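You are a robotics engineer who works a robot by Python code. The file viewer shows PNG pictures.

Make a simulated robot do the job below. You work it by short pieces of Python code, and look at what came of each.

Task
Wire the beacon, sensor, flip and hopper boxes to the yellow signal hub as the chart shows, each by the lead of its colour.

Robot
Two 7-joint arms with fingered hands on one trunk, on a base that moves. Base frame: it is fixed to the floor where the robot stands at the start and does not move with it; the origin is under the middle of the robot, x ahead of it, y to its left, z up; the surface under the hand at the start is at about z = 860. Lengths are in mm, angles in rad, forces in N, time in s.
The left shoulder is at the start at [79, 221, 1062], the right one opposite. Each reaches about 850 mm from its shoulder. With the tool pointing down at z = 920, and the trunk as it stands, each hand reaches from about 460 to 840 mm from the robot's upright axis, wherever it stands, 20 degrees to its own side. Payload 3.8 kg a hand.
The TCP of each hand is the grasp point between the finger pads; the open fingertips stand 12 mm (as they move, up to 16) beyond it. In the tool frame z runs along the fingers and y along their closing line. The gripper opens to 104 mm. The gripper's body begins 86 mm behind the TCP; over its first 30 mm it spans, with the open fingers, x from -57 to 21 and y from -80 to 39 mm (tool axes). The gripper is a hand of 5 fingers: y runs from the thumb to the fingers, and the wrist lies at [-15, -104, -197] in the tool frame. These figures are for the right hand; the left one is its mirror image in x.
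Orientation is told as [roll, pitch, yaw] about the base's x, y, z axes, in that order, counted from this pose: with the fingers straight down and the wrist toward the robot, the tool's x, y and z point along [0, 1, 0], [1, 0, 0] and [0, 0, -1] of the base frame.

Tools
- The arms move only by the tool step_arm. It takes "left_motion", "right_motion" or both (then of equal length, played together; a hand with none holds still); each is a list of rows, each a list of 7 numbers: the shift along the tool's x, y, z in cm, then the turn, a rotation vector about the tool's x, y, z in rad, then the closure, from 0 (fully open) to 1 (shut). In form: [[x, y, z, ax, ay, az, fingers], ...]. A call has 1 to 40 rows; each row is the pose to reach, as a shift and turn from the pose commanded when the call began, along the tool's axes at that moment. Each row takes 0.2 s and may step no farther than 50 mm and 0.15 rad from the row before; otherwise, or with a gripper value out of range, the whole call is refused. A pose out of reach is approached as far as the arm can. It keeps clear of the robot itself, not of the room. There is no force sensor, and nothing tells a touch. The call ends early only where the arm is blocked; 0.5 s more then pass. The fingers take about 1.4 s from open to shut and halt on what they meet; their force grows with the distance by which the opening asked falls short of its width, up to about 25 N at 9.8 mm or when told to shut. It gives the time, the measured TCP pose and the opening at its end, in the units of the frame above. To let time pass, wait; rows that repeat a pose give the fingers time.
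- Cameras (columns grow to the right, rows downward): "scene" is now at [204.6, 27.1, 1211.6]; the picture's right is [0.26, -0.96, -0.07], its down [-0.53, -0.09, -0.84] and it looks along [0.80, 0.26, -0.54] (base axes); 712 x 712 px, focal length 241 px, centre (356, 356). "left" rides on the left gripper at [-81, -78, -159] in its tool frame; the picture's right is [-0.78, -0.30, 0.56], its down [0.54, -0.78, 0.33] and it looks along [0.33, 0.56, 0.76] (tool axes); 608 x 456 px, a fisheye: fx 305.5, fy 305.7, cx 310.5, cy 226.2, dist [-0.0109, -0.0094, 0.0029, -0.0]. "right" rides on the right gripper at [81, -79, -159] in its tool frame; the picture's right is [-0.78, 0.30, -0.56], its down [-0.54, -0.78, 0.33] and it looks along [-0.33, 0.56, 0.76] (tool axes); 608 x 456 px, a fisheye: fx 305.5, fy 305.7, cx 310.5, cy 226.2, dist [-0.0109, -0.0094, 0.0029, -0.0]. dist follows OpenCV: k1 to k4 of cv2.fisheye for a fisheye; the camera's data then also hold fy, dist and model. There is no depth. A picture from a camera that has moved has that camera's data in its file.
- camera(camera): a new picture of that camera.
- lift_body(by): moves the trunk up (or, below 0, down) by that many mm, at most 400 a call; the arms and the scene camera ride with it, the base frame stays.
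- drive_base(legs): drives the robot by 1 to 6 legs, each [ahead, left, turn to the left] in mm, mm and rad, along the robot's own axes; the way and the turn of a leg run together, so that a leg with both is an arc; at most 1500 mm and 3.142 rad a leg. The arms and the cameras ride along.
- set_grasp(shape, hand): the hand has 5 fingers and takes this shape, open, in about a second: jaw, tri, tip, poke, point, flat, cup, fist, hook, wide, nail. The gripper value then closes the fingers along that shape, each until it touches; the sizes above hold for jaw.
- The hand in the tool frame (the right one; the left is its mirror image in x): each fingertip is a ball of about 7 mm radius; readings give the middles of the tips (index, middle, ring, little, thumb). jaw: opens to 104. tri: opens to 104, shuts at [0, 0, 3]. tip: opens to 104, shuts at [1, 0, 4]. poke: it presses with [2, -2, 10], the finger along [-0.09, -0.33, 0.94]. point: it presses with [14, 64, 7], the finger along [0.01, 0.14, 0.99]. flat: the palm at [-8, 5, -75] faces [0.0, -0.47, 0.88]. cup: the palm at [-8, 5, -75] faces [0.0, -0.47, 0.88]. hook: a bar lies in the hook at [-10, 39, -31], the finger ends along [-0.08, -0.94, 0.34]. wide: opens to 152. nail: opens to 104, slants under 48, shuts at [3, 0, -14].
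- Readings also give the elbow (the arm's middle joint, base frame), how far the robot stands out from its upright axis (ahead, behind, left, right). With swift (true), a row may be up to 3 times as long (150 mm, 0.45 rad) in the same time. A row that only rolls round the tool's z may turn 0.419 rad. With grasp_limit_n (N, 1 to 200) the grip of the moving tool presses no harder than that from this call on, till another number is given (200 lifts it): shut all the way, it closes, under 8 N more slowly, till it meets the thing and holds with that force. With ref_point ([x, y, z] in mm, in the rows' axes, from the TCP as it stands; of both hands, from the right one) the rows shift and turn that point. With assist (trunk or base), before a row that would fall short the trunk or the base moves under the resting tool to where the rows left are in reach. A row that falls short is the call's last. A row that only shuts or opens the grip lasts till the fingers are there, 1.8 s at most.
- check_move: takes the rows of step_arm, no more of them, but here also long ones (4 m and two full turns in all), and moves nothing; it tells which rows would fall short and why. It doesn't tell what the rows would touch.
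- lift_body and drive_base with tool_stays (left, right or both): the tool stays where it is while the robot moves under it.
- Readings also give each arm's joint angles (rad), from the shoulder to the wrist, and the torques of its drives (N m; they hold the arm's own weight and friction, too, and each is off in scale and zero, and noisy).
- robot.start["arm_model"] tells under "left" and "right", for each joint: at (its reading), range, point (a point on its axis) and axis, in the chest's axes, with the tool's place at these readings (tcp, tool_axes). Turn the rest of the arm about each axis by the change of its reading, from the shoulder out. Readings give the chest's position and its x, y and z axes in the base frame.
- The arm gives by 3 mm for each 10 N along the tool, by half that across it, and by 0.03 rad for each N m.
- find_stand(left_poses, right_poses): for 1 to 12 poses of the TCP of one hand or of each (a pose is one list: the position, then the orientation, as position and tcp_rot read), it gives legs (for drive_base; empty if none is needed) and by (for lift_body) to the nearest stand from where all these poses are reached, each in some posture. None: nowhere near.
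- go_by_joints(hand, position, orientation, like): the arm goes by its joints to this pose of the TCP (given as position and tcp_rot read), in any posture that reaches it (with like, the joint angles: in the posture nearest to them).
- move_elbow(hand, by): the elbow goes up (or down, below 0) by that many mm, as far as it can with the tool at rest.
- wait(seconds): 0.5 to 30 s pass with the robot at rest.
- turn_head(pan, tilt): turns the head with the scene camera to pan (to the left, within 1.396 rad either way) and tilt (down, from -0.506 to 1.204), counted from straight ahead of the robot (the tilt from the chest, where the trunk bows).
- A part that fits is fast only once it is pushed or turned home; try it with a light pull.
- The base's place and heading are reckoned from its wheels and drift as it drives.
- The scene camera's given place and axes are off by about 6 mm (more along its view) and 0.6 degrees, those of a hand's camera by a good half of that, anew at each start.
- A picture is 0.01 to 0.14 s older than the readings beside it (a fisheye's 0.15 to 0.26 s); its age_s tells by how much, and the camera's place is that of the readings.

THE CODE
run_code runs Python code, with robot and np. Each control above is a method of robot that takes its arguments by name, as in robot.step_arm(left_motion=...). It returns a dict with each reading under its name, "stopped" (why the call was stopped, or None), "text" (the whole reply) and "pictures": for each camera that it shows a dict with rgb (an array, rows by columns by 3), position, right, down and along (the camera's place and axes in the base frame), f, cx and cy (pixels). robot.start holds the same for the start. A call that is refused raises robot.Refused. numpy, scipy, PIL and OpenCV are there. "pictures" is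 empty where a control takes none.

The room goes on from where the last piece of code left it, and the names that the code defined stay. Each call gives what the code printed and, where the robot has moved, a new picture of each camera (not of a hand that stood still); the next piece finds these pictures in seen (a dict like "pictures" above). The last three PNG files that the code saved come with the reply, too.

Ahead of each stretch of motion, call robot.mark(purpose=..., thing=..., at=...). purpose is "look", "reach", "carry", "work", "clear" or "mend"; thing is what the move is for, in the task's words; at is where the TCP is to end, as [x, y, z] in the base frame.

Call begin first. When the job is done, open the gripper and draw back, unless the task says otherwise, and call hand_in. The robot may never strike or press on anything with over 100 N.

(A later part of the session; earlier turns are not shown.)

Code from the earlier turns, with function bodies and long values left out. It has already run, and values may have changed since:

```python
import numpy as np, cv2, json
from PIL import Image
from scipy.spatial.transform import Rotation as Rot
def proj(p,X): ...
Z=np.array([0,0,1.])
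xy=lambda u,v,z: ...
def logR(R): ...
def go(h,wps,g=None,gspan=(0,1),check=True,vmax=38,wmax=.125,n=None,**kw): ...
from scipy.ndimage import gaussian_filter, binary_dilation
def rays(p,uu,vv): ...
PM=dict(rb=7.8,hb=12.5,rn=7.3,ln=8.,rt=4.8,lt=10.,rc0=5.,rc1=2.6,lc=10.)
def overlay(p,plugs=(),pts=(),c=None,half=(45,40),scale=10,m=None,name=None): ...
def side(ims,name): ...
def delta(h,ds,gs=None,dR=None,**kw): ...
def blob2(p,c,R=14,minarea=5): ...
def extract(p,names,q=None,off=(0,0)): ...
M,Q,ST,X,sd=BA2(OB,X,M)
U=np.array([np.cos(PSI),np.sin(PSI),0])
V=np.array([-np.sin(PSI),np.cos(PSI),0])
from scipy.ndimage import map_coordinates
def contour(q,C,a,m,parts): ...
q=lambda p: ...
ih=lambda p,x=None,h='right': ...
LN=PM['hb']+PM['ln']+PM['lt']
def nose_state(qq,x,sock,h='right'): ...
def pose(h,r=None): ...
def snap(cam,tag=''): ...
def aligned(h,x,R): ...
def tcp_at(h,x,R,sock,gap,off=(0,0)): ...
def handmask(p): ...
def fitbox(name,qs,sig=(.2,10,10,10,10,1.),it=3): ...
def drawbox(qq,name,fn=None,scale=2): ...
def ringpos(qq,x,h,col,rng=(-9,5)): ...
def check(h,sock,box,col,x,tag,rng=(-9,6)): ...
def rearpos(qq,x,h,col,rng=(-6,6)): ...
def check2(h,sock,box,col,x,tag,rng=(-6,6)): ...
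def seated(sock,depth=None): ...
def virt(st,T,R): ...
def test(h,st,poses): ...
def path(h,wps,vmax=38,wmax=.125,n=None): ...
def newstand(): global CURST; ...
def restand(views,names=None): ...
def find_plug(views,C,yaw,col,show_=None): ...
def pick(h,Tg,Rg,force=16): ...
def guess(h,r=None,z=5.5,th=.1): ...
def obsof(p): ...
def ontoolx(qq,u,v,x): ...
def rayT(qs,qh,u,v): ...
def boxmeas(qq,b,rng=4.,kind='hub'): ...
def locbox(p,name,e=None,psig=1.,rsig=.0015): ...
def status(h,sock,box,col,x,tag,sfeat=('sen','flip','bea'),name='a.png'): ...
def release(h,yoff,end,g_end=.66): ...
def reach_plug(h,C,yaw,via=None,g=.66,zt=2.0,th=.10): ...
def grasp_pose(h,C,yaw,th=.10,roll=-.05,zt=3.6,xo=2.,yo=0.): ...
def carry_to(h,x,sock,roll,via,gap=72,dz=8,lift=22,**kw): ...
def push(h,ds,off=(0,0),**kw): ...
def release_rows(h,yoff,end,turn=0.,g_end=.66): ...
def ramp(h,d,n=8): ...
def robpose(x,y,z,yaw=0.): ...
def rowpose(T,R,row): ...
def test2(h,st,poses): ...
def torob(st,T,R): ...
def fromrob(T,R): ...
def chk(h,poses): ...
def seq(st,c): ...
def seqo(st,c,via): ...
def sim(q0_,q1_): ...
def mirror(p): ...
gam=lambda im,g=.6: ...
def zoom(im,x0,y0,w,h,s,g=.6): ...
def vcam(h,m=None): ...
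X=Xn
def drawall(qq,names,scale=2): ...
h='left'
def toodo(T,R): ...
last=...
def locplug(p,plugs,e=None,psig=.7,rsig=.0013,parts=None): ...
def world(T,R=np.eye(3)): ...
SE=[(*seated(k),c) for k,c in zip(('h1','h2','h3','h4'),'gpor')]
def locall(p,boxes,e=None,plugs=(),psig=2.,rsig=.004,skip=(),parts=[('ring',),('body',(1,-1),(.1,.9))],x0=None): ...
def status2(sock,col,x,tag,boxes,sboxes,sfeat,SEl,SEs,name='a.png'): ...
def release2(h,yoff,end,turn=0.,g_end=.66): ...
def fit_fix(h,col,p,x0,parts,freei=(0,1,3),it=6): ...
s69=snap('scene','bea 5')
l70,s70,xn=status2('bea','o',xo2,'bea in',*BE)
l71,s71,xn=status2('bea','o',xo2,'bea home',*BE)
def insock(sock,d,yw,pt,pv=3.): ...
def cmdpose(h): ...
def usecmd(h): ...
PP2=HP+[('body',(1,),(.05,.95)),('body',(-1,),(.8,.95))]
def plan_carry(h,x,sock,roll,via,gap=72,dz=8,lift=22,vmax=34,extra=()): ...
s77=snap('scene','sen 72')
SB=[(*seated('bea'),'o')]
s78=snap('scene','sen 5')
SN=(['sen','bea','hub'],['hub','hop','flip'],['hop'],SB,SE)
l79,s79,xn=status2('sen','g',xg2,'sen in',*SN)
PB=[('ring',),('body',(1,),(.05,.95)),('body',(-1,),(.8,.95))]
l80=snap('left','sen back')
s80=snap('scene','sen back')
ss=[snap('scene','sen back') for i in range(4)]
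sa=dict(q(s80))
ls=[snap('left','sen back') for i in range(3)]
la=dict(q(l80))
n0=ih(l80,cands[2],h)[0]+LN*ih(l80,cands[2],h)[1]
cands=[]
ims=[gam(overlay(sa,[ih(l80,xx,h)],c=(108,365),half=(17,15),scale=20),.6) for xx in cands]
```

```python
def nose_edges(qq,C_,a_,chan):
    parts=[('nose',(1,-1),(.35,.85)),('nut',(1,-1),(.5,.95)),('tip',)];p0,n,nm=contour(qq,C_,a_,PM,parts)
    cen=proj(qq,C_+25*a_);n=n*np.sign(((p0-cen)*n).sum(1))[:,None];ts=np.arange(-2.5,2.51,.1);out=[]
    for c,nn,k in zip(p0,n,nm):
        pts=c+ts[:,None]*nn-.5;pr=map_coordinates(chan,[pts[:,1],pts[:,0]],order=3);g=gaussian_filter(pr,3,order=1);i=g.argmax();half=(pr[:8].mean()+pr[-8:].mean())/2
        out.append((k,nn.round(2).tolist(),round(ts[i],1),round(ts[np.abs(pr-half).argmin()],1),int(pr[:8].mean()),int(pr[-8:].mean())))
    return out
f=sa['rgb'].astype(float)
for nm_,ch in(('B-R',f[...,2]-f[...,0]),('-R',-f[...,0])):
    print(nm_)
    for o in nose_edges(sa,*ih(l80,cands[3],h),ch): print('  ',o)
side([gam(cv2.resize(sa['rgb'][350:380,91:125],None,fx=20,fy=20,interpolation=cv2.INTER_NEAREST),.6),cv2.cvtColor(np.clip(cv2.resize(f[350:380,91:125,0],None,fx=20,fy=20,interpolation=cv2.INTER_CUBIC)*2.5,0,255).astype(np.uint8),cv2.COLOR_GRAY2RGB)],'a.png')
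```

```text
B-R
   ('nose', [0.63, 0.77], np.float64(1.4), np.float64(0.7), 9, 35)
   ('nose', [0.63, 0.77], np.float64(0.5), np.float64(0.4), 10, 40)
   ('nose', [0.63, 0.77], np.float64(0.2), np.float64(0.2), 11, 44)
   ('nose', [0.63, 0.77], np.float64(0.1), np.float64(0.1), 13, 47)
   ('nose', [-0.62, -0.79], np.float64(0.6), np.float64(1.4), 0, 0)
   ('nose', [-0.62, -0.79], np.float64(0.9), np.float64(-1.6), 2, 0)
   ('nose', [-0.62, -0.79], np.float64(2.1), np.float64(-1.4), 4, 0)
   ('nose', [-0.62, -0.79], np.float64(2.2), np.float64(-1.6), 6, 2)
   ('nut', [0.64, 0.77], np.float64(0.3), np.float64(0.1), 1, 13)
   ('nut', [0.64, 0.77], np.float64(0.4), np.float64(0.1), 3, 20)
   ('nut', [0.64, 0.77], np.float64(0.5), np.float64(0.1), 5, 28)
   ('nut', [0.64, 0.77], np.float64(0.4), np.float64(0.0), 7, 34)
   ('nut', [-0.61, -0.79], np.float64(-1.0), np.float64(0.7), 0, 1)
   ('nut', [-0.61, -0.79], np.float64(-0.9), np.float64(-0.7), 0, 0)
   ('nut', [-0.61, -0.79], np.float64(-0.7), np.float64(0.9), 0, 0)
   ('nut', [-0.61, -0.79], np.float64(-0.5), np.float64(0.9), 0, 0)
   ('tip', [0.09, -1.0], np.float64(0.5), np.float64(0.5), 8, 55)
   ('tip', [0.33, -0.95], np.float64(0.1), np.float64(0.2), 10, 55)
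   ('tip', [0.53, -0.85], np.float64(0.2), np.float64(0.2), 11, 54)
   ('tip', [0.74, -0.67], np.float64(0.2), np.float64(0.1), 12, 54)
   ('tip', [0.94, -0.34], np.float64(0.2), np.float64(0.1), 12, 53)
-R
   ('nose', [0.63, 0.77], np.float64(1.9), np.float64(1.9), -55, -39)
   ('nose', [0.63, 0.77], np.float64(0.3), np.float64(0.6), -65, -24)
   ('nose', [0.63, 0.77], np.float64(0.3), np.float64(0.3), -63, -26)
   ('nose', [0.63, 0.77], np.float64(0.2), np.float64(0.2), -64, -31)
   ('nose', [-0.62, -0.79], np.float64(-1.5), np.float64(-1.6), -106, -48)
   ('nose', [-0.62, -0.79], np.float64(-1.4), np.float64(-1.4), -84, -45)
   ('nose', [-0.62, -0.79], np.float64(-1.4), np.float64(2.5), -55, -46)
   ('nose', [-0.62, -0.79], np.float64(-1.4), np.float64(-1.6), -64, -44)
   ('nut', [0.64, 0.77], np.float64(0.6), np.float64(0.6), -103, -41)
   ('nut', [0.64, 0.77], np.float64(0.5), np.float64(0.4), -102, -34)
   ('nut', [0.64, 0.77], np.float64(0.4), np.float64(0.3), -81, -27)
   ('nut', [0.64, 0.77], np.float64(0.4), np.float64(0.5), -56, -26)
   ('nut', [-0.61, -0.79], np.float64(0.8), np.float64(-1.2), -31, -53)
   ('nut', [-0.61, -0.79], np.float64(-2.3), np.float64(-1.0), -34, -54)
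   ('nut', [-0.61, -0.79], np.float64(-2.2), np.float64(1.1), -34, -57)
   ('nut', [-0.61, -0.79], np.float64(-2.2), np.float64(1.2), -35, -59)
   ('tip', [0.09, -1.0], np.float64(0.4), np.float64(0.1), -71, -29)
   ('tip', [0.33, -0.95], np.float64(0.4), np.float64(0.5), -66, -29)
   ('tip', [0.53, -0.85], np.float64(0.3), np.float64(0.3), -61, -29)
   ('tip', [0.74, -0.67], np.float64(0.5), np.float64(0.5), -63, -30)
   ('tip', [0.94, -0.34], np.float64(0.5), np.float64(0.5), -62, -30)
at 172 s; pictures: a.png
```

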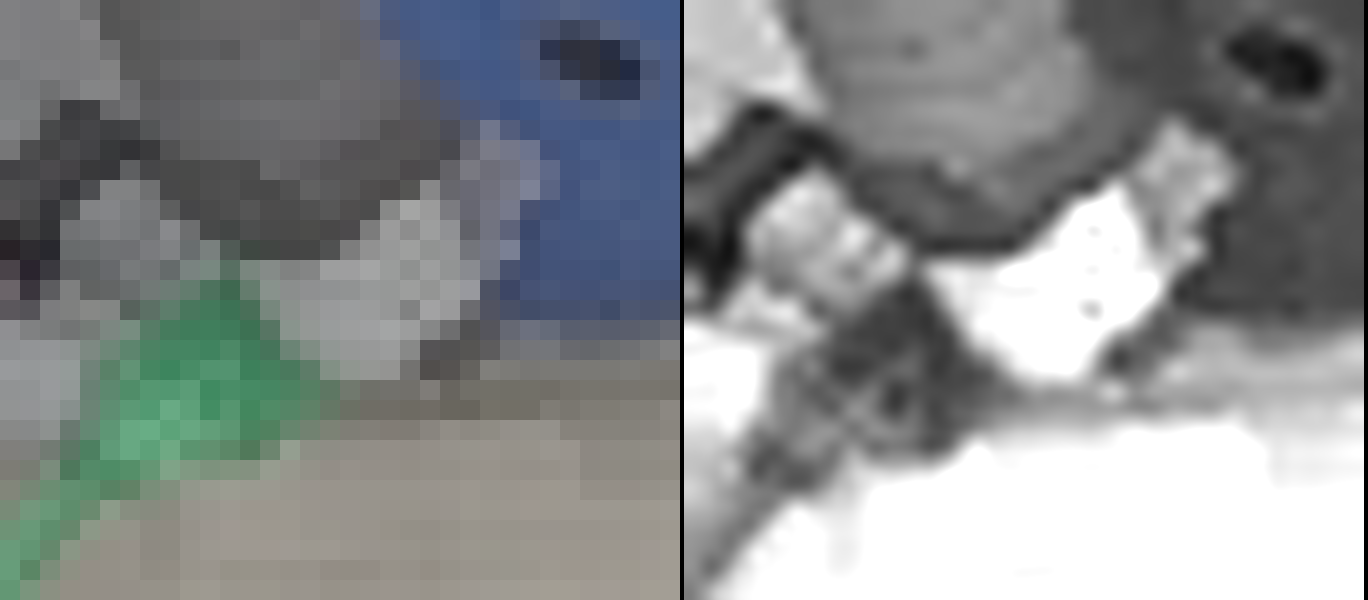

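```python
xg3,e,rr,nm=fit_fix(h,'g',l80,np.r_[.4,-3.1,5.25,.025,.165],PP2);print(xg3.round(3),e);nose_state(q(l80),xg3,'sen',h)
Ri=aligned(h,xg3,pose(h)[1]);Ri=Rot.from_euler('z',.012).as_matrix()@Ri;print(logR(Ri@pose(h)[1].T))
go(h,[(tcp_at(h,xg3,Ri,'sen',7,(0,.3)),Ri)],vmax=10,wmax=.06)
def look_sen(tag,x):
    p=snap('left',tag);s=snap('scene',tag)
    locall(p,['sen','bea','hub'],None,SB,psig=2.5,rsig=.003);locall(s,['hub','hop','flip'],extract(s,['hop'],q=q(s)),SE,psig=1.,rsig=.002)
    xx,e,rr,nm=fit_fix(h,'g',p,x,[('nut',(1,-1)),('ring',),('body',(1,),(.05,.95)),('body',(-1,),(.8,.95))]);print(xx.round(3),e)
    nose_state(q(p),x,'sen',h);nose_state(q(p),xx,'sen',h)
    side([gam(overlay(q(p),[ih(p,xx,h)],half=(50,40),scale=6),.7),gam(overlay(q(s),[ih(p,xx,h)],pts=[X['sen']],c=proj(q(s),X['sen'])+[-11,8],half=(17,15),scale=16),.6)],'a.png')
    Image.fromarray(gam(overlay(q(s),c=proj(q(s),X['sen'])+[-11,8],half=(17,15),scale=16),.6)).save('b.png');return p,s,xx
l81,s81,xx=look_sen('sen 7',xg3);print(last['left_joint torques'])
```

```text
[ 0.48 -3.1   5.25  0.03  0.17] 0.7772071991857515
nose-socket (u,v,z) [-13.62   3.27  -2.9 ] axis [0.996, 0.061, -0.059]
[ 0.02 -0.06 -0.05]
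t 173.6 stopped None left [659.0, 663.1, 910.5] [-0.163, -0.002, 1.955] w 5.6 tips [[-9.6, 9.0, 5.1], [8.8, 10.6, 3.0], [-0.1, -15.2, 3.1]] q [2.135, 1.504, -1.784, 1.543, 0.92, -1.712, 1.85] elbow [330.2, 492.8, 1067.6]
locall [ 2.23  0.71 -0.88] [ 0.04  0.12 -0.09] sd [0.32 0.3  0.29] [0.11 0.12 0.04] pts []
   sen {'ft': (8, 0.5), 'bt': (12, -0.0), 'lt': (5, -0.4), 'fr': (12, 0.1), 'br': (12, -0.6)}
   bea {'ft': (12, -0.2), 'bt': (7, 0.2), 'lt': (3, -0.3), 'fr': (8, 0.1), 'br': (7, 0.8)}
   hub {'ft': (1, 0.2), 'bt': (1, 0.6), 'fl': (12, -0.6), 'bl': (1, 0.6)}
sen 7 scene {'hop': [0.0, 0.3]}
locall [0.42 0.31 0.32] [-0.05 -0.01 -0.02] sd [0.76 0.65 0.76] [0.06 0.08 0.07] pts [-0.07  0.01]
   hub {'bt': (12, -0.1), 'lt': (12, -0.2), 'fl': (2, 0.4), 'br': (12, -0.0)}
   hop {'bt': (12, 0.0), 'rt': (12, 0.1), 'lt': (12, -0.0), 'fr': (12, 0.1), 'fl': (12, -0.0)}
   flip {'bt': (6, -0.1), 'lt': (10, 0.2), 'fl': (7, -0.2), 'br': (10, -0.1)}
[ 0.74 -3.18  5.25  0.02  0.17] 0.9700540514283196
nose-socket (u,v,z) [-7.98 -0.4  -0.91] axis [1.0, 0.018, -0.005]
nose-socket (u,v,z) [-8.24 -0.54 -0.95] axis [1.0, 0.016, -0.005]
[10.23, -4.35, 8.67, 0.74, -0.79, 0.06, 0.04]
at 174 s; pictures: scene, left, a.png, b.png
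```

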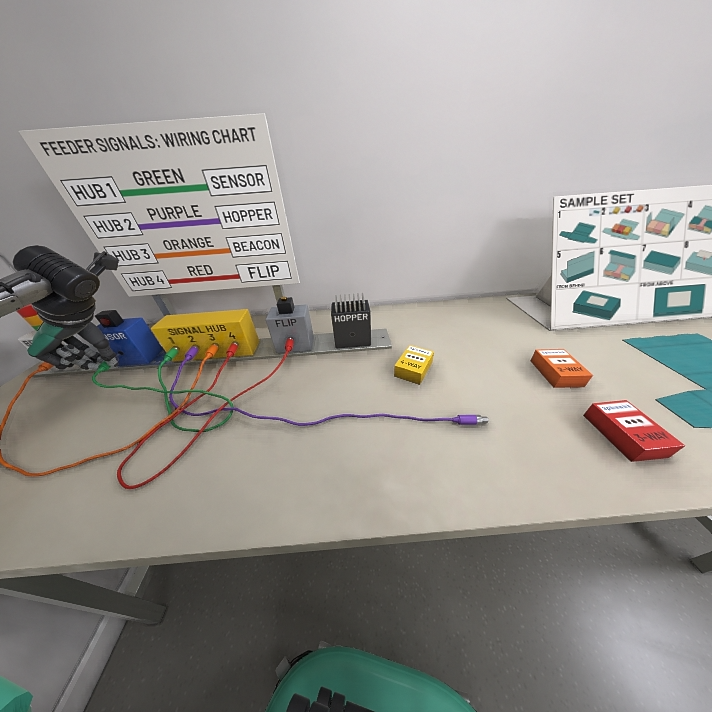

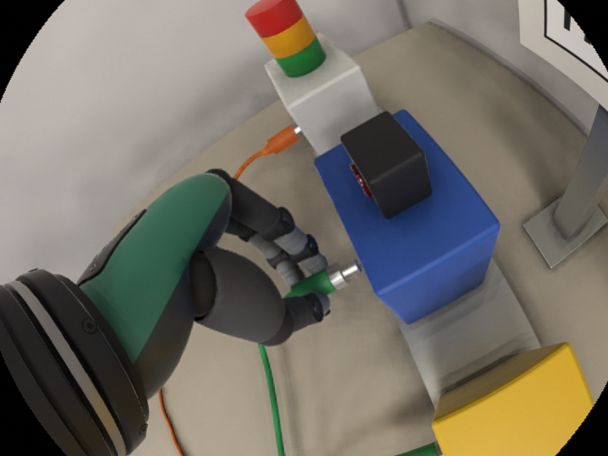

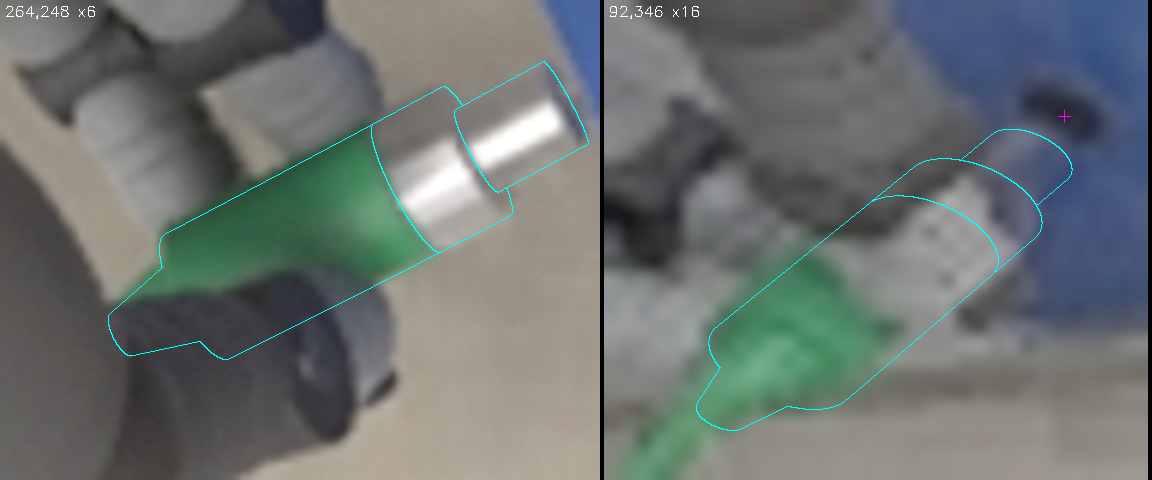

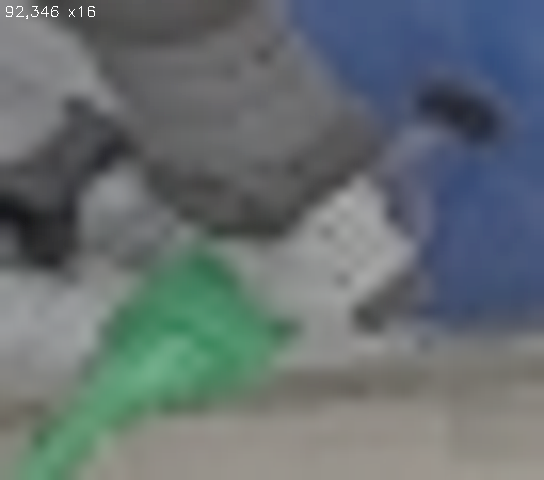

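```python
robot.mark(purpose='work',thing='green lead plug into the sensor box socket',at=[float(a) for a in toodo(X['sen']-21*U,np.eye(3))[0]])
xg3=(xg3+xx)/2;print('rear0',rearpos(q(l81),xg3,h,'g'),'ring0',ringpos(q(l81),xg3,h,'g',(-3,3)))
delta(h,[xy(*d) for d in((2,.7,.9),(5,.7,.9),(7.5,.7,.9),(10,.6,.9),(12.3,.3,.9),(13,.2,.9))])
l82,s82,xn=status2('sen','g',xg3,'sen in2',*SN)
xx,e,rr,nm=fit_fix(h,'g',l82,xn,PB);print(xx.round(3),e);nose_state(q(l82),xx,'sen',h)
```

```text
rear0 0.05000000000012861 ring0 -0.2000000000000206
t 175.1 stopped None left [667.6, 668.2, 911.0] [-0.16, -0.002, 1.959] w 6.8 tips [[-9.2, 9.0, 4.2], [9.2, 11.8, 3.4], [1.8, -14.5, 2.7]] q [2.122, 1.464, -1.782, 1.482, 0.929, -1.698, 1.84] elbow [343.2, 492.6, 1071.2]
locall [ 2.16  0.45 -1.08] [ 0.1  -0.09 -0.19] sd [0.33 0.3  0.31] [0.11 0.13 0.04] pts []
   sen {'ft': (2, 0.7), 'bt': (12, 0.0), 'lt': (5, -0.3), 'fr': (12, -0.2), 'br': (12, -0.5)}
   bea {'ft': (12, 0.1), 'bt': (6, 0.4), 'lt': (3, -0.4), 'fr': (7, 0.2), 'br': (9, 0.9)}
   hub {'ft': (1, 0.5), 'bt': (1, 0.5), 'fl': (10, -0.5), 'bl': (3, -0.7)}
sen in2 scene {'hop': [-0.1, 0.3]}
locall [0.46 0.29 0.39] [-0.05 -0.02 -0.02] sd [0.77 0.65 0.77] [0.06 0.08 0.07] pts [0.09 0.02]
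   hub {'bt': (12, -0.1), 'lt': (12, -0.2), 'fl': (2, 0.5), 'br': (12, -0.0)}
   hop {'bt': (12, 0.0), 'rt': (12, 0.1), 'lt': (12, 0.1), 'fr': (12, 0.1), 'fl': (12, -0.0)}
   flip {'bt': (6, -0.1), 'lt': (10, 0.0), 'fl': (7, -0.1), 'br': (10, -0.1)}
slide in hand: rear -1.3 ring -2.35
nose-socket (u,v,z) [ 0.2   1.45 -0.08] axis [1.0, 0.02, -0.005]
tool-socket [-30.51   3.98   5.34] torques [12.03, -7.49, 9.43, 1.13, -0.89, 1.46, 0.27]
[ 2.69 -2.93  5.04 -0.02  0.17] 0.787104844402539
nose-socket (u,v,z) [-0.59  0.32 -0.21] axis [1.0, -0.023, -0.005]
at 175 s; pictures: scene, left, a.png
```

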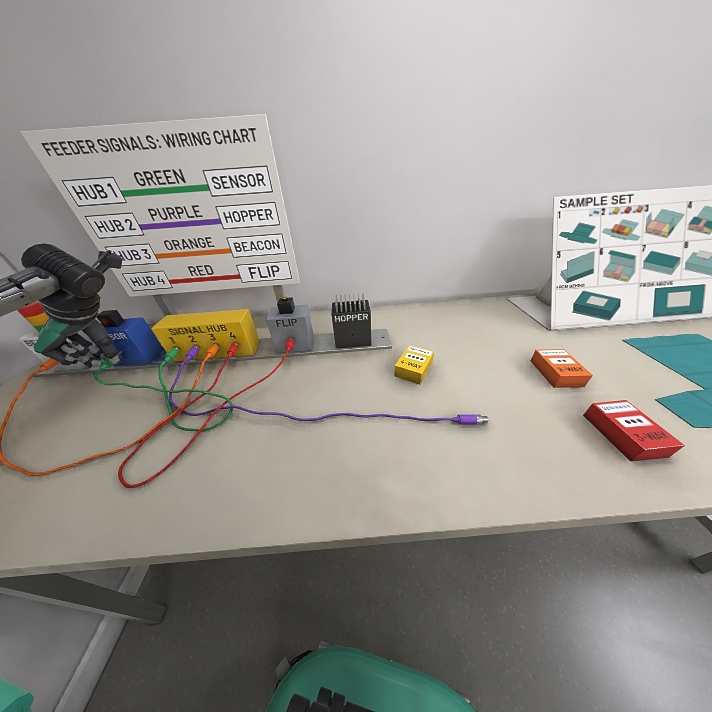

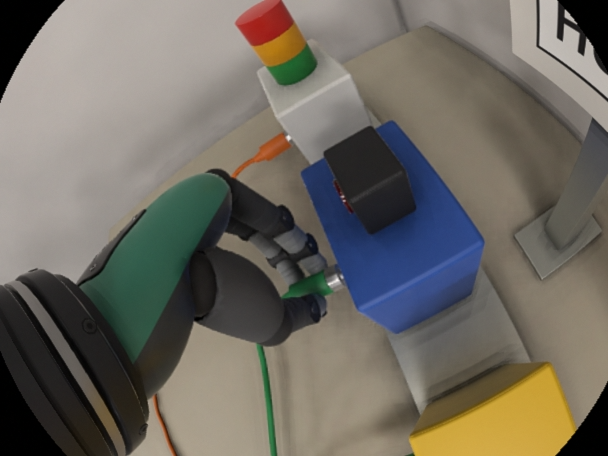

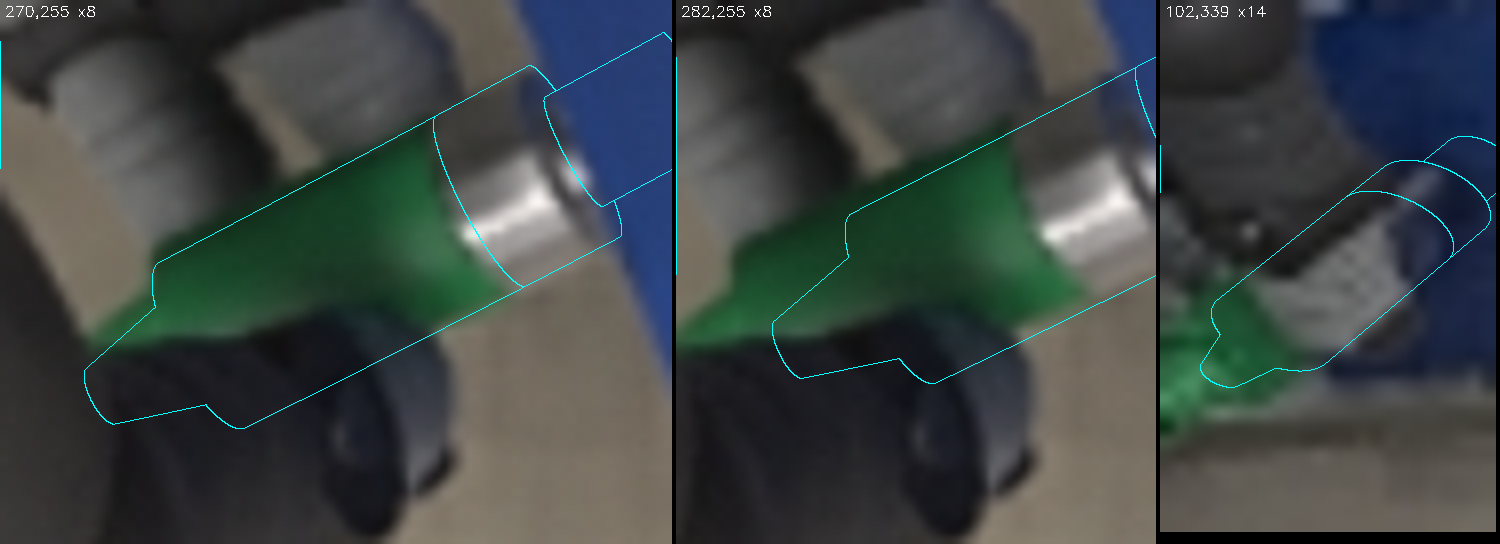

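```python
def avgsnap(cam,p,n=5):
    a=dict(q(p));a['rgb']=np.mean([snap(cam,'avg')['rgb'] for i in range(n)]+[p['rgb']],0).round().astype(np.uint8);return a
sa2=avgsnap('scene',s82)
ring=lambda c,r=5.85:[c+r*(np.cos(t)*V+np.sin(t)*Z) for t in np.linspace(0,6.28,13)]
def zz(qq,c,pts=(),half=(11,10),scale=20,g=.5): return gam(overlay(qq,pts=pts,c=c,half=half,scale=scale),g)
Image.fromarray(np.vstack([np.hstack([zz(qq,proj(qq,X['sen'])+[-3,3],pts=ring(X['sen']) if k else ()) for qq in(sa,q(s79),sa2)]) for k in(0,1)])).save('a.png')
Image.fromarray(np.hstack([zz(qq,proj(qq,X['bea'])+[-3,3],g=.8) for qq in(q(s69),q(s70),q(s71))])).save('b.png')
```

```text
at 175 s; pictures: a.png, b.png
```

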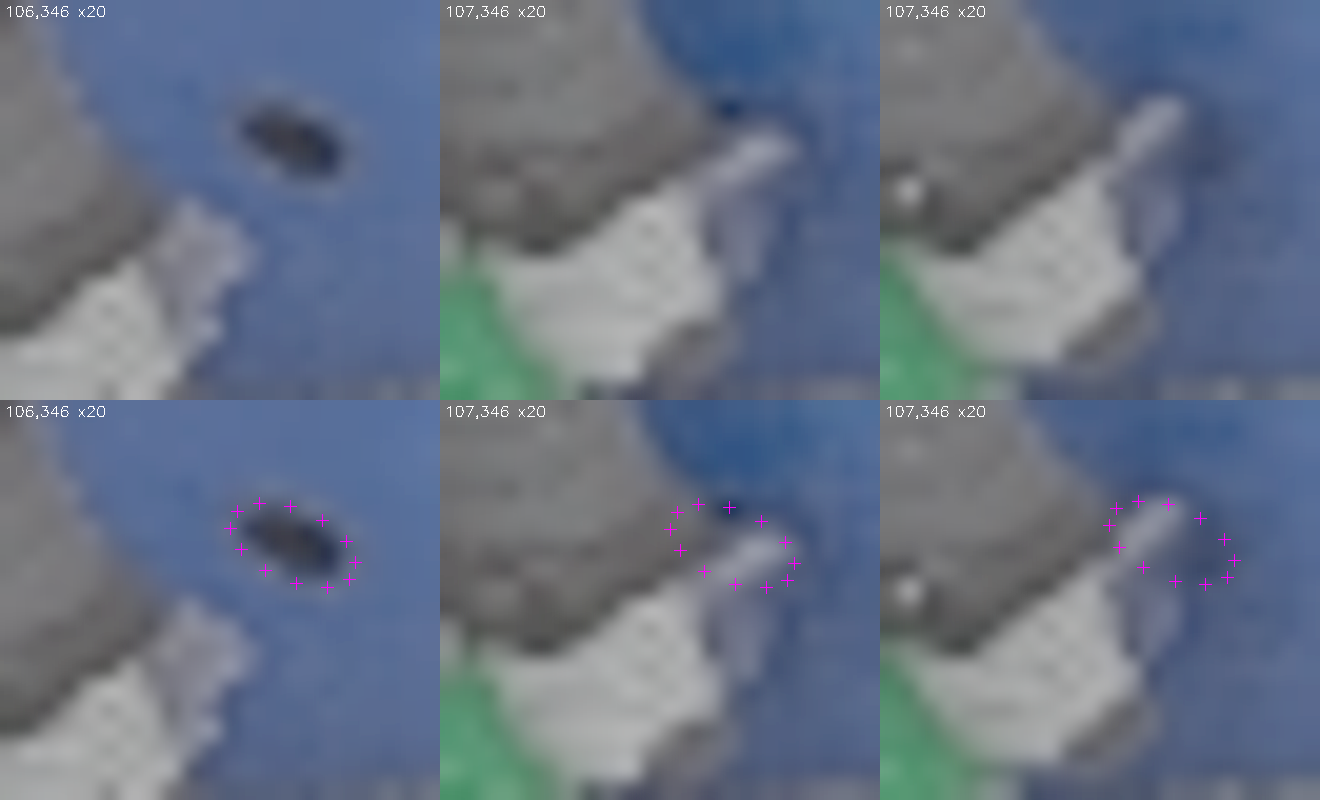

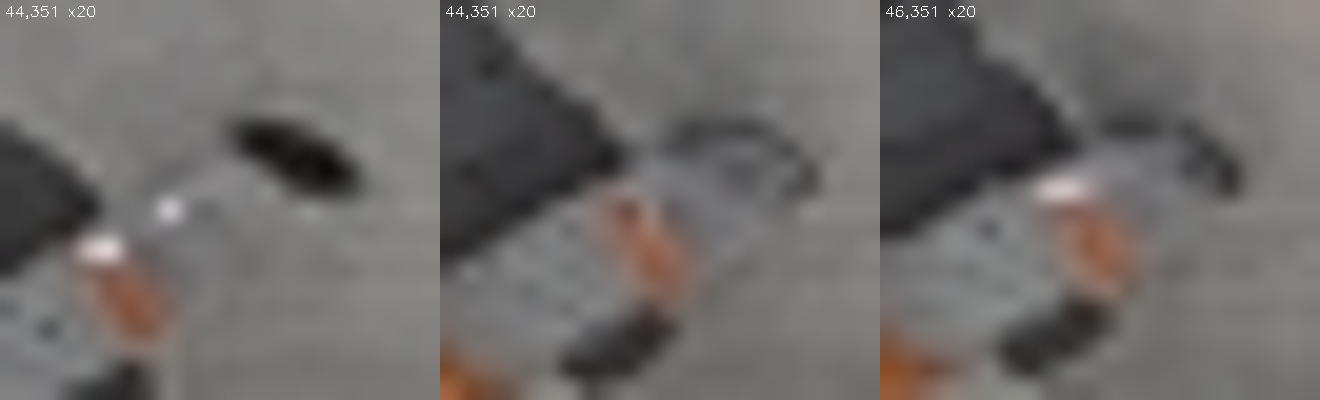

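```python
robot.mark(purpose='work',thing='green lead plug: slide into the sensor socket',at=[float(a) for a in toodo(X['sen']-21*U,np.eye(3))[0]])
delta(h,[xy(*d) for d in((-3.2,.4,-.2),(-4,.9,-1.2),(-4,1.0,-2.0),(-3,1.0,-2.0),(-1,.8,-1.9),(.4,.6,-1.9),(.6,.6,-1.9))])
l83,s83,xn=status2('sen','g',xg3,'sen in3',*SN)
xx,e,rr,nm=fit_fix(h,'g',l83,xn,PB);print(xx.round(3),e);nose_state(q(l83),xx,'sen',h)
sa3=avgsnap('scene',s83);Image.fromarray(np.hstack([zz(sa3,proj(sa3,X['sen'])+[-3,3],pts=ring(X['sen']) if k else ()) for k in(0,1)])).save('b.png')
```

```text
t 176.5 stopped None left [668.0, 667.7, 909.5] [-0.161, 0.0, 1.957] w 7.1 tips [[-7.6, 9.1, 4.2], [8.8, 10.9, 4.2], [2.6, -14.1, 3.4]] q [2.115, 1.463, -1.778, 1.48, 0.929, -1.693, 1.841] elbow [342.7, 490.1, 1070.5]
locall [ 2.38  0.75 -1.63] [ 0.1  -0.03 -0.1 ] sd [0.33 0.31 0.32] [0.12 0.13 0.04] pts []
   sen {'ft': (1, 0.8), 'bt': (12, -0.0), 'lt': (5, -0.3), 'fr': (12, -0.0), 'br': (12, -0.4)}
   bea {'ft': (12, 0.0), 'bt': (5, 0.6), 'lt': (2, 0.2), 'fr': (8, 0.0), 'br': (8, 0.4)}
   hub {'ft': (1, 0.8), 'bt': (1, 0.4), 'fl': (9, -0.6), 'bl': (1, 0.0)}
sen in3 scene {'hop': [-0.1, 0.3]}
locall [0.4  0.22 0.4 ] [-0.05 -0.02 -0.02] sd [0.76 0.64 0.77] [0.06 0.08 0.07] pts [0.04 0.02]
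   hub {'bt': (12, -0.1), 'lt': (12, -0.2), 'fl': (2, 0.6), 'br': (12, -0.0)}
   hop {'bt': (12, 0.1), 'rt': (12, 0.1), 'lt': (12, 0.1), 'fr': (12, 0.1), 'fl': (12, 0.1)}
   flip {'bt': (6, -0.1), 'lt': (10, -0.0), 'fl': (7, -0.1), 'br': (11, -0.1)}
slide in hand: rear -1.95 ring -3.25
nose-socket (u,v,z) [ 0.39  1.66 -1.57] axis [1.0, 0.019, -0.004]
tool-socket [-29.68   4.22   3.84] torques [11.14, -8.3, 9.62, 1.47, -0.8, 1.67, 0.28]
[ 3.49 -2.79  4.93 -0.04  0.17] 0.6642978694553912
nose-socket (u,v,z) [-0.59 -0.12 -1.72] axis [0.999, -0.049, -0.004]
at 177 s; pictures: scene, a.png, b.png
```

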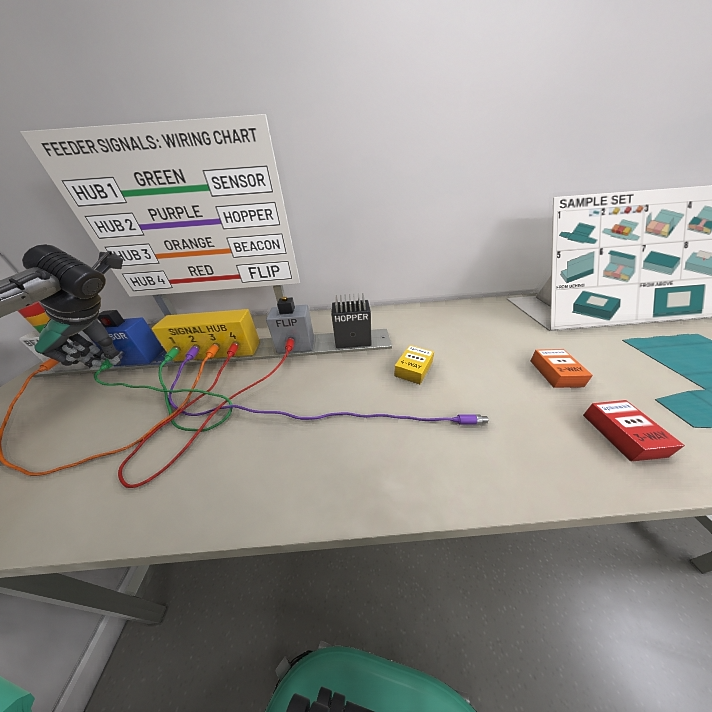

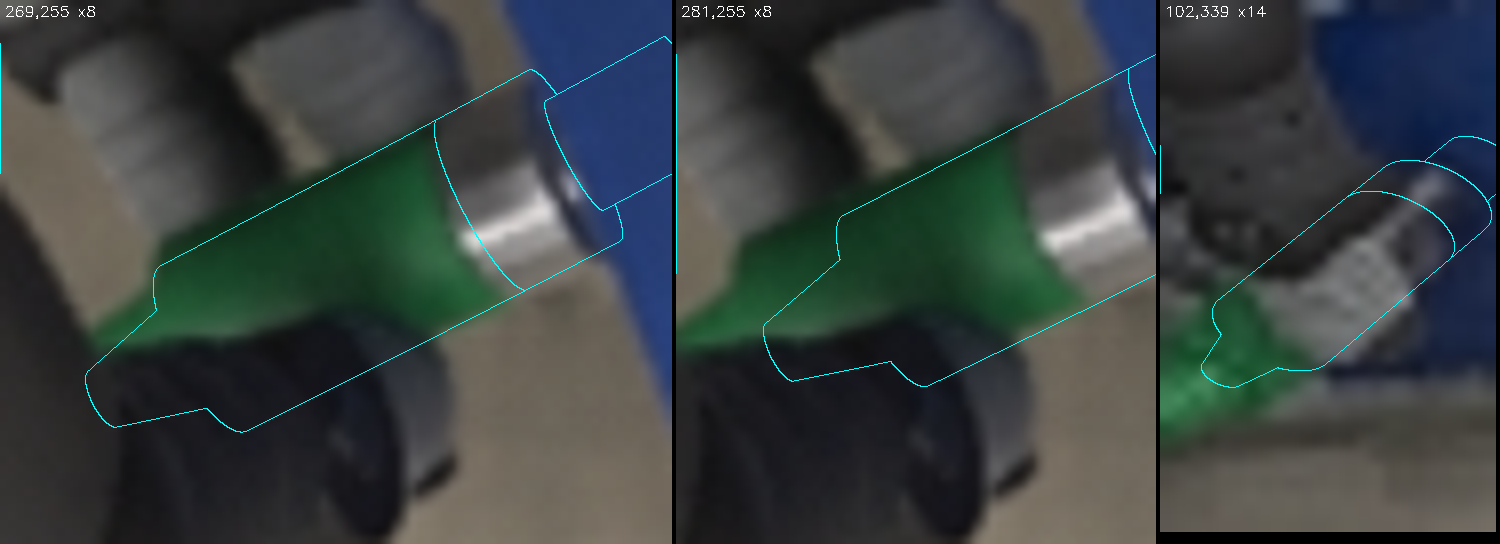

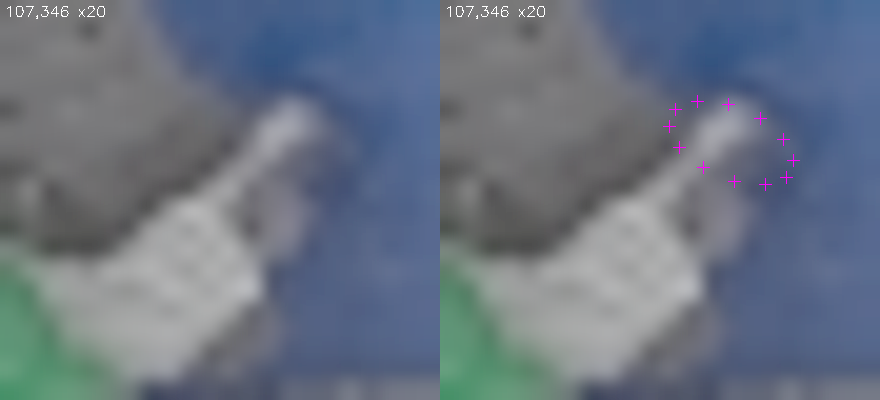

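```python
robot.mark(purpose='mend',thing='green lead plug: lift off the sensor face and aim anew',at=[float(a) for a in toodo(X['sen']-39*U,np.eye(3))[0]])
delta(h,[xy(*d) for d in((-5,.3,0),(-10,.8,-.7),(-12.3,.9,-1),(-12.5,.9,-1))])
l84=snap('left','sen 8b');s84=snap('scene','sen 8b')
locall(l84,['sen','bea','hub'],None,SB,psig=2.5,rsig=.003);locall(s84,['hub','hop','flip'],extract(s84,['hop'],q=q(s84)),SE,psig=1.,rsig=.002)
sa4=avgsnap('scene',s84,7);la4=avgsnap('left',l84,3);Q[id(l84)]=la4
cands=[]
for z0,y0,pt in((4.2,-.02,.07),(4.2,0.01,.12),(5.0,.02,.165)):
    best=None
    for dx in(.5,1.3,2.1):
        o=fit_fix(h,'g',l84,np.r_[dx,-3.4+.5*(z0-4.2),z0,y0,pt],PP2)
        if best is None or o[1]<best[1]: best=o
    xx,e,rr,nm=best;print(xx.round(3),round(e,2),{k:rr[np.array(nm)==k].tolist() for k in dict.fromkeys(nm)});nose_state(q(l84),xx,'sen',h);cands.append(xx)
c_=proj(sa4,X['sen'])+[-10,7]
ims=[gam(overlay(sa4,[ih(l84,xx,h)] if xx is not None else (),pts=[X['sen']],c=c_,half=(17,14),scale=20),.5) for xx in cands+[None]]
Image.fromarray(np.vstack([np.hstack(ims[:2]),np.hstack(ims[2:])])).save('a.png')
side([gam(overlay(la4,[ih(l84,xx,h)],c=(325,280),half=(48,32),scale=5),.7) for xx in cands],'b.png')
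```

```text
t 177.5 stopped None left [661.0, 663.9, 908.3] [-0.165, -0.001, 1.952] w 6.6 tips [[-9.1, 8.8, 3.7], [8.8, 10.9, 4.2], [1.2, -13.7, 3.1]] q [2.115, 1.506, -1.768, 1.539, 0.918, -1.707, 1.85] elbow [329.4, 496.4, 1068.3]
locall [2.55 0.88 1.23] [ 0.08 -0.13 -0.15] sd [0.3  0.32 0.3 ] [0.12 0.12 0.04] pts []
   sen {'ft': (7, 0.7), 'bt': (12, 0.1), 'lt': (5, -0.5), 'fr': (12, -0.0), 'br': (12, -0.3)}
   bea {'ft': (12, -0.1), 'bt': (5, 0.2), 'lt': (3, 1.3), 'fr': (8, 0.1), 'br': (7, 0.9)}
   hub {'ft': (1, 0.4), 'bt': (1, 0.7), 'fl': (5, -0.6), 'bl': (1, 0.3)}
sen 8b scene {'hop': [-0.0, 0.3]}
locall [0.39 0.19 0.45] [-0.04 -0.02 -0.02] sd [0.76 0.63 0.78] [0.06 0.08 0.07] pts [-0.01  0.03]
   hub {'bt': (12, -0.2), 'lt': (12, -0.2), 'fl': (3, -0.1), 'br': (12, -0.0)}
   hop {'bt': (12, 0.1), 'rt': (12, 0.1), 'lt': (12, -0.0), 'fr': (12, 0.1), 'fl': (12, 0.0)}
   flip {'bt': (6, -0.0), 'lt': (10, 0.2), 'fl': (7, -0.2), 'br': (9, -0.1)}
[ 1.23 -4.96  4.2   0.07  0.07] 1.81 {'nose': [1.3, 0.7, 0.2, 0.1, 0.7, 0.0, 0.2, 0.2], 'nut': [-0.3, -1.1, -0.9, -0.5, -0.5, 0.5, -0.4, -0.5], 'tip': [1.7, -0.1, -0.3, -0.4, -0.3], 'ring': [1.3, 1.4, 0.9, 0.2, -0.3, -0.6, -0.4], 'body': [0.1, 0.0, 0.0, -0.1, 0.4, 0.3, 0.0, 0.2]}
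nose-socket (u,v,z) [-7.16 -0.5   2.46] axis [0.994, 0.056, 0.094]
[ 1.32 -3.4   4.2  -0.05  0.12] 0.77 {'nose': [-0.2, 0.0, 0.0, 0.0, -0.2, -0.3, -0.4, -0.0], 'nut': [0.0, -0.1, -0.3, 0.0, 0.3, 0.4, 0.4, 0.3], 'tip': [-0.2, -0.4, -0.4, -0.3, -0.1], 'ring': [0.4, 0.3, 0.2, -0.0, 0.0, 0.1, 0.5], 'body': [0.0, -0.0, 0.6, -0.1, -0.1, -0.2, -0.1, 0.3]}
nose-socket (u,v,z) [-7.13 -2.47  0.86] axis [0.997, -0.055, 0.044]
[ 2.08 -2.95  5.   -0.03  0.17] 1.06 {'nose': [-0.1, 0.2, 0.3, 0.1, -0.1, -0.3, -0.3, -0.3], 'nut': [-0.1, -0.1, -0.4, -0.2, 0.4, 0.5, 0.5, 0.5], 'tip': [-1.6, -0.0, -0.0, -0.0, -0.0], 'ring': [0.3, 0.2, 0.0, -0.3, -0.1, 0.1, 0.6], 'body': [0.0, -0.0, 0.0, -0.1, -0.0, -0.1, 0.0, 0.4]}
nose-socket (u,v,z) [-7.69 -1.55 -1.48] axis [0.999, -0.041, -0.0]
at 178 s; pictures: scene, left, a.png, b.png
```

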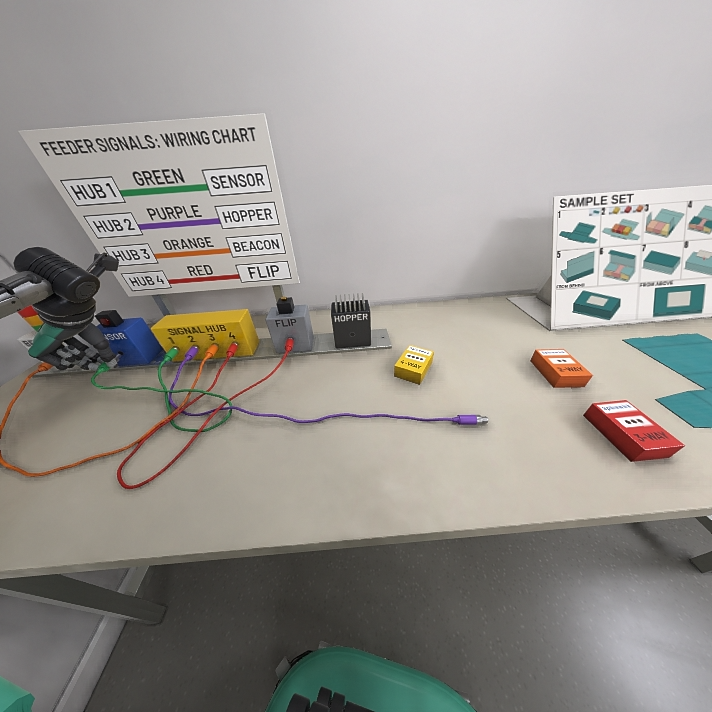

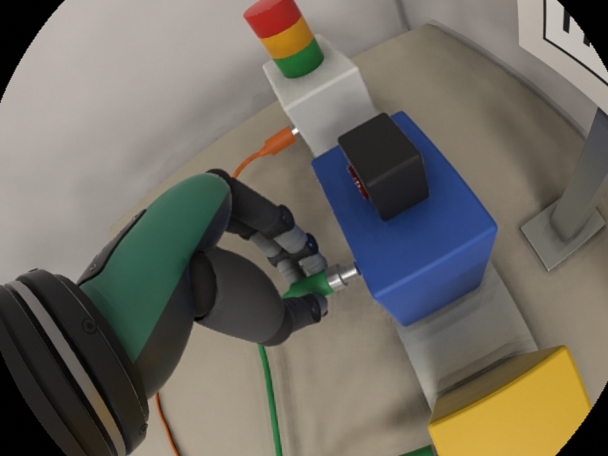

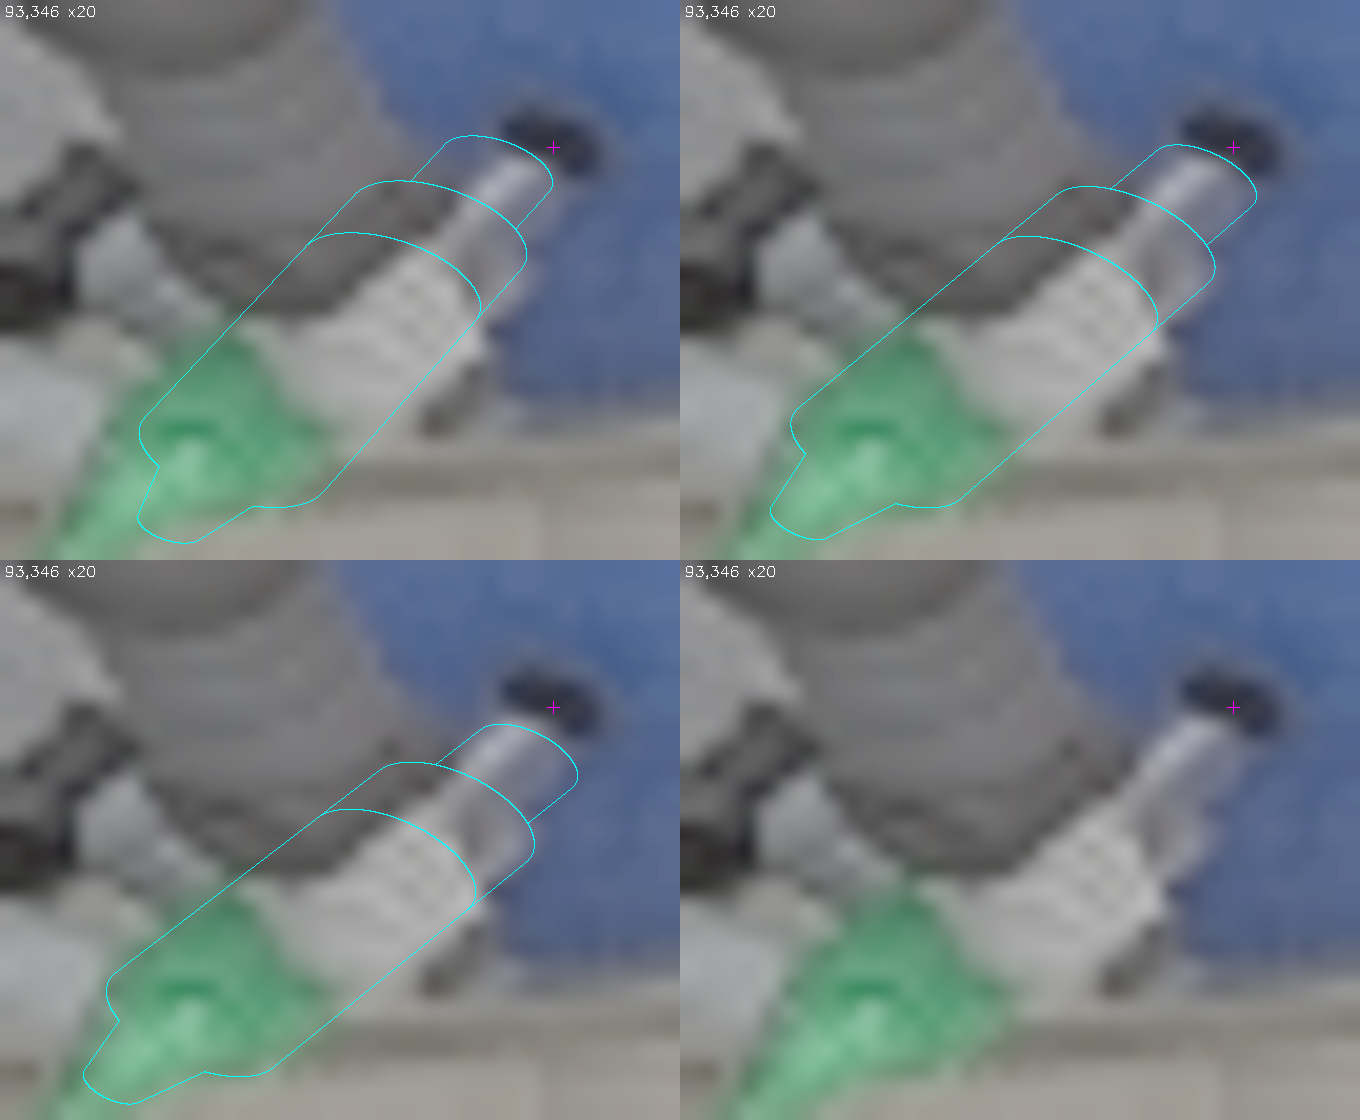

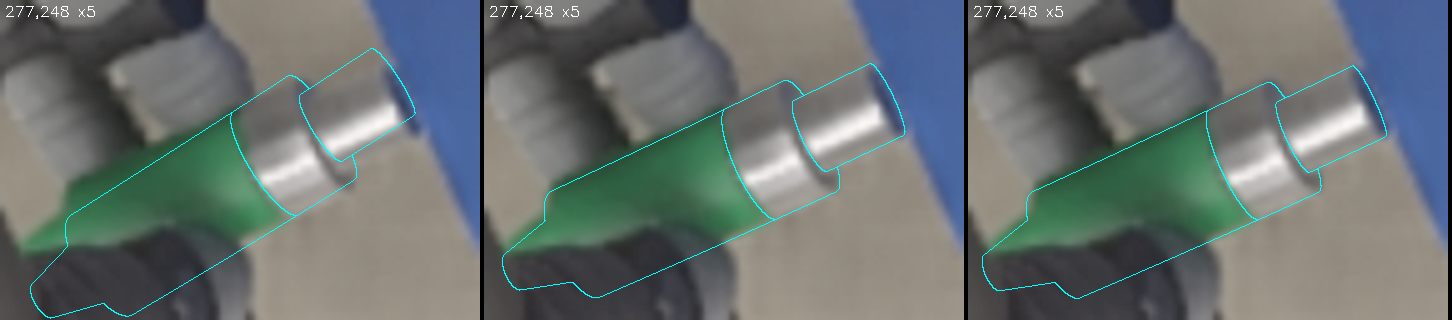

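```python
# hole offset in the scene model, from the picture in which the hole is free
def holefit(qq,sock,mask=None,plug=None,x0=(0,0)):
    c=proj(qq,X[sock]);x0_,y0_=int(c[0])-8,int(c[1])-6;W,H,s=16,14,6
    uu,vv=np.meshgrid(x0_+(np.arange(W*s)+.5)/s,y0_+(np.arange(H*s)+.5)/s);return x0_,y0_,W,H,s,uu,vv
def render_hole(qq,sock,uu,vv,off,r):
    D=rays(qq,uu-off[0],vv-off[1]);t=((X[sock]-qq['position'])@U)/(D@U);P=qq['position']+t[...,None]*D-X[sock];return (np.hypot(P@V,P@Z)<r).astype(float),D
def down(a,s,sig): return gaussian_filter(a,sig*s).reshape(a.shape[0]//s,s,a.shape[1]//s,s).mean((1,3))
def lin(im): return (im/255.)**2.2
def fit_scene(qq,sock,C_,a_,grid,holepar=None):
    x0_,y0_,W,H,s,uu,vv=holefit(qq,sock);obs=qq['rgb'][y0_:y0_+H,x0_:x0_+W].astype(float);return obs
x0_,y0_,W,H,s,uu,vv=holefit(sa,'sen');obs=sa['rgb'][y0_:y0_+H,x0_:x0_+W].astype(float);m=np.ones((H,W),bool);m[:,:4]=0;m[9:,:7]=0;m[11:]=0
best=[]
for ox in np.arange(-.6,.61,.1):
    for oy in np.arange(-.6,.61,.1):
        for r_ in(5.,5.3,5.6,5.9):
            hh=down(render_hole(sa,'sen',uu,vv,(ox,oy),r_)[0],s,.2);A=np.c_[np.ones(m.sum()),hh[m]];co,*_=np.linalg.lstsq(A,obs[m],rcond=None);best.append((np.sqrt(np.mean((A@co-obs[m])**2)),ox,oy,r_))
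print(np.round(sorted(best)[:4],2))
# where is the hole in the present picture, relative to the free-hole picture: align on the far-from-hand part of the box and hub
a_=cv2.cvtColor(sa['rgb'],cv2.COLOR_RGB2GRAY).astype(np.float32);b_=cv2.cvtColor(sa4['rgb'],cv2.COLOR_RGB2GRAY).astype(np.float32)
wm=np.eye(2,3,dtype=np.float32);cc,wm=cv2.findTransformECC(a_[312:366,124:215].copy(),b_[312:366,124:215].copy(),wm,cv2.MOTION_TRANSLATION,(3,100,1e-6),None,3)
print('image shift',wm[:,2],'model shift',proj(sa4,X['sen'])-proj(sa,X['sen']),proj(sa4,X['h1'])-proj(sa,X['h1']))
```

```text
[[ 4.2   0.1  -0.1   5.  ]
 [ 4.21 -0.   -0.1   5.  ]
 [ 4.24 -0.   -0.2   5.  ]
 [ 4.27 -0.1  -0.1   5.  ]]
image shift [0.03 0.05] model shift [-0.01  0.1 ] [-0.    0.08]
at 178 s; pictures: none, as the robot has not moved
```

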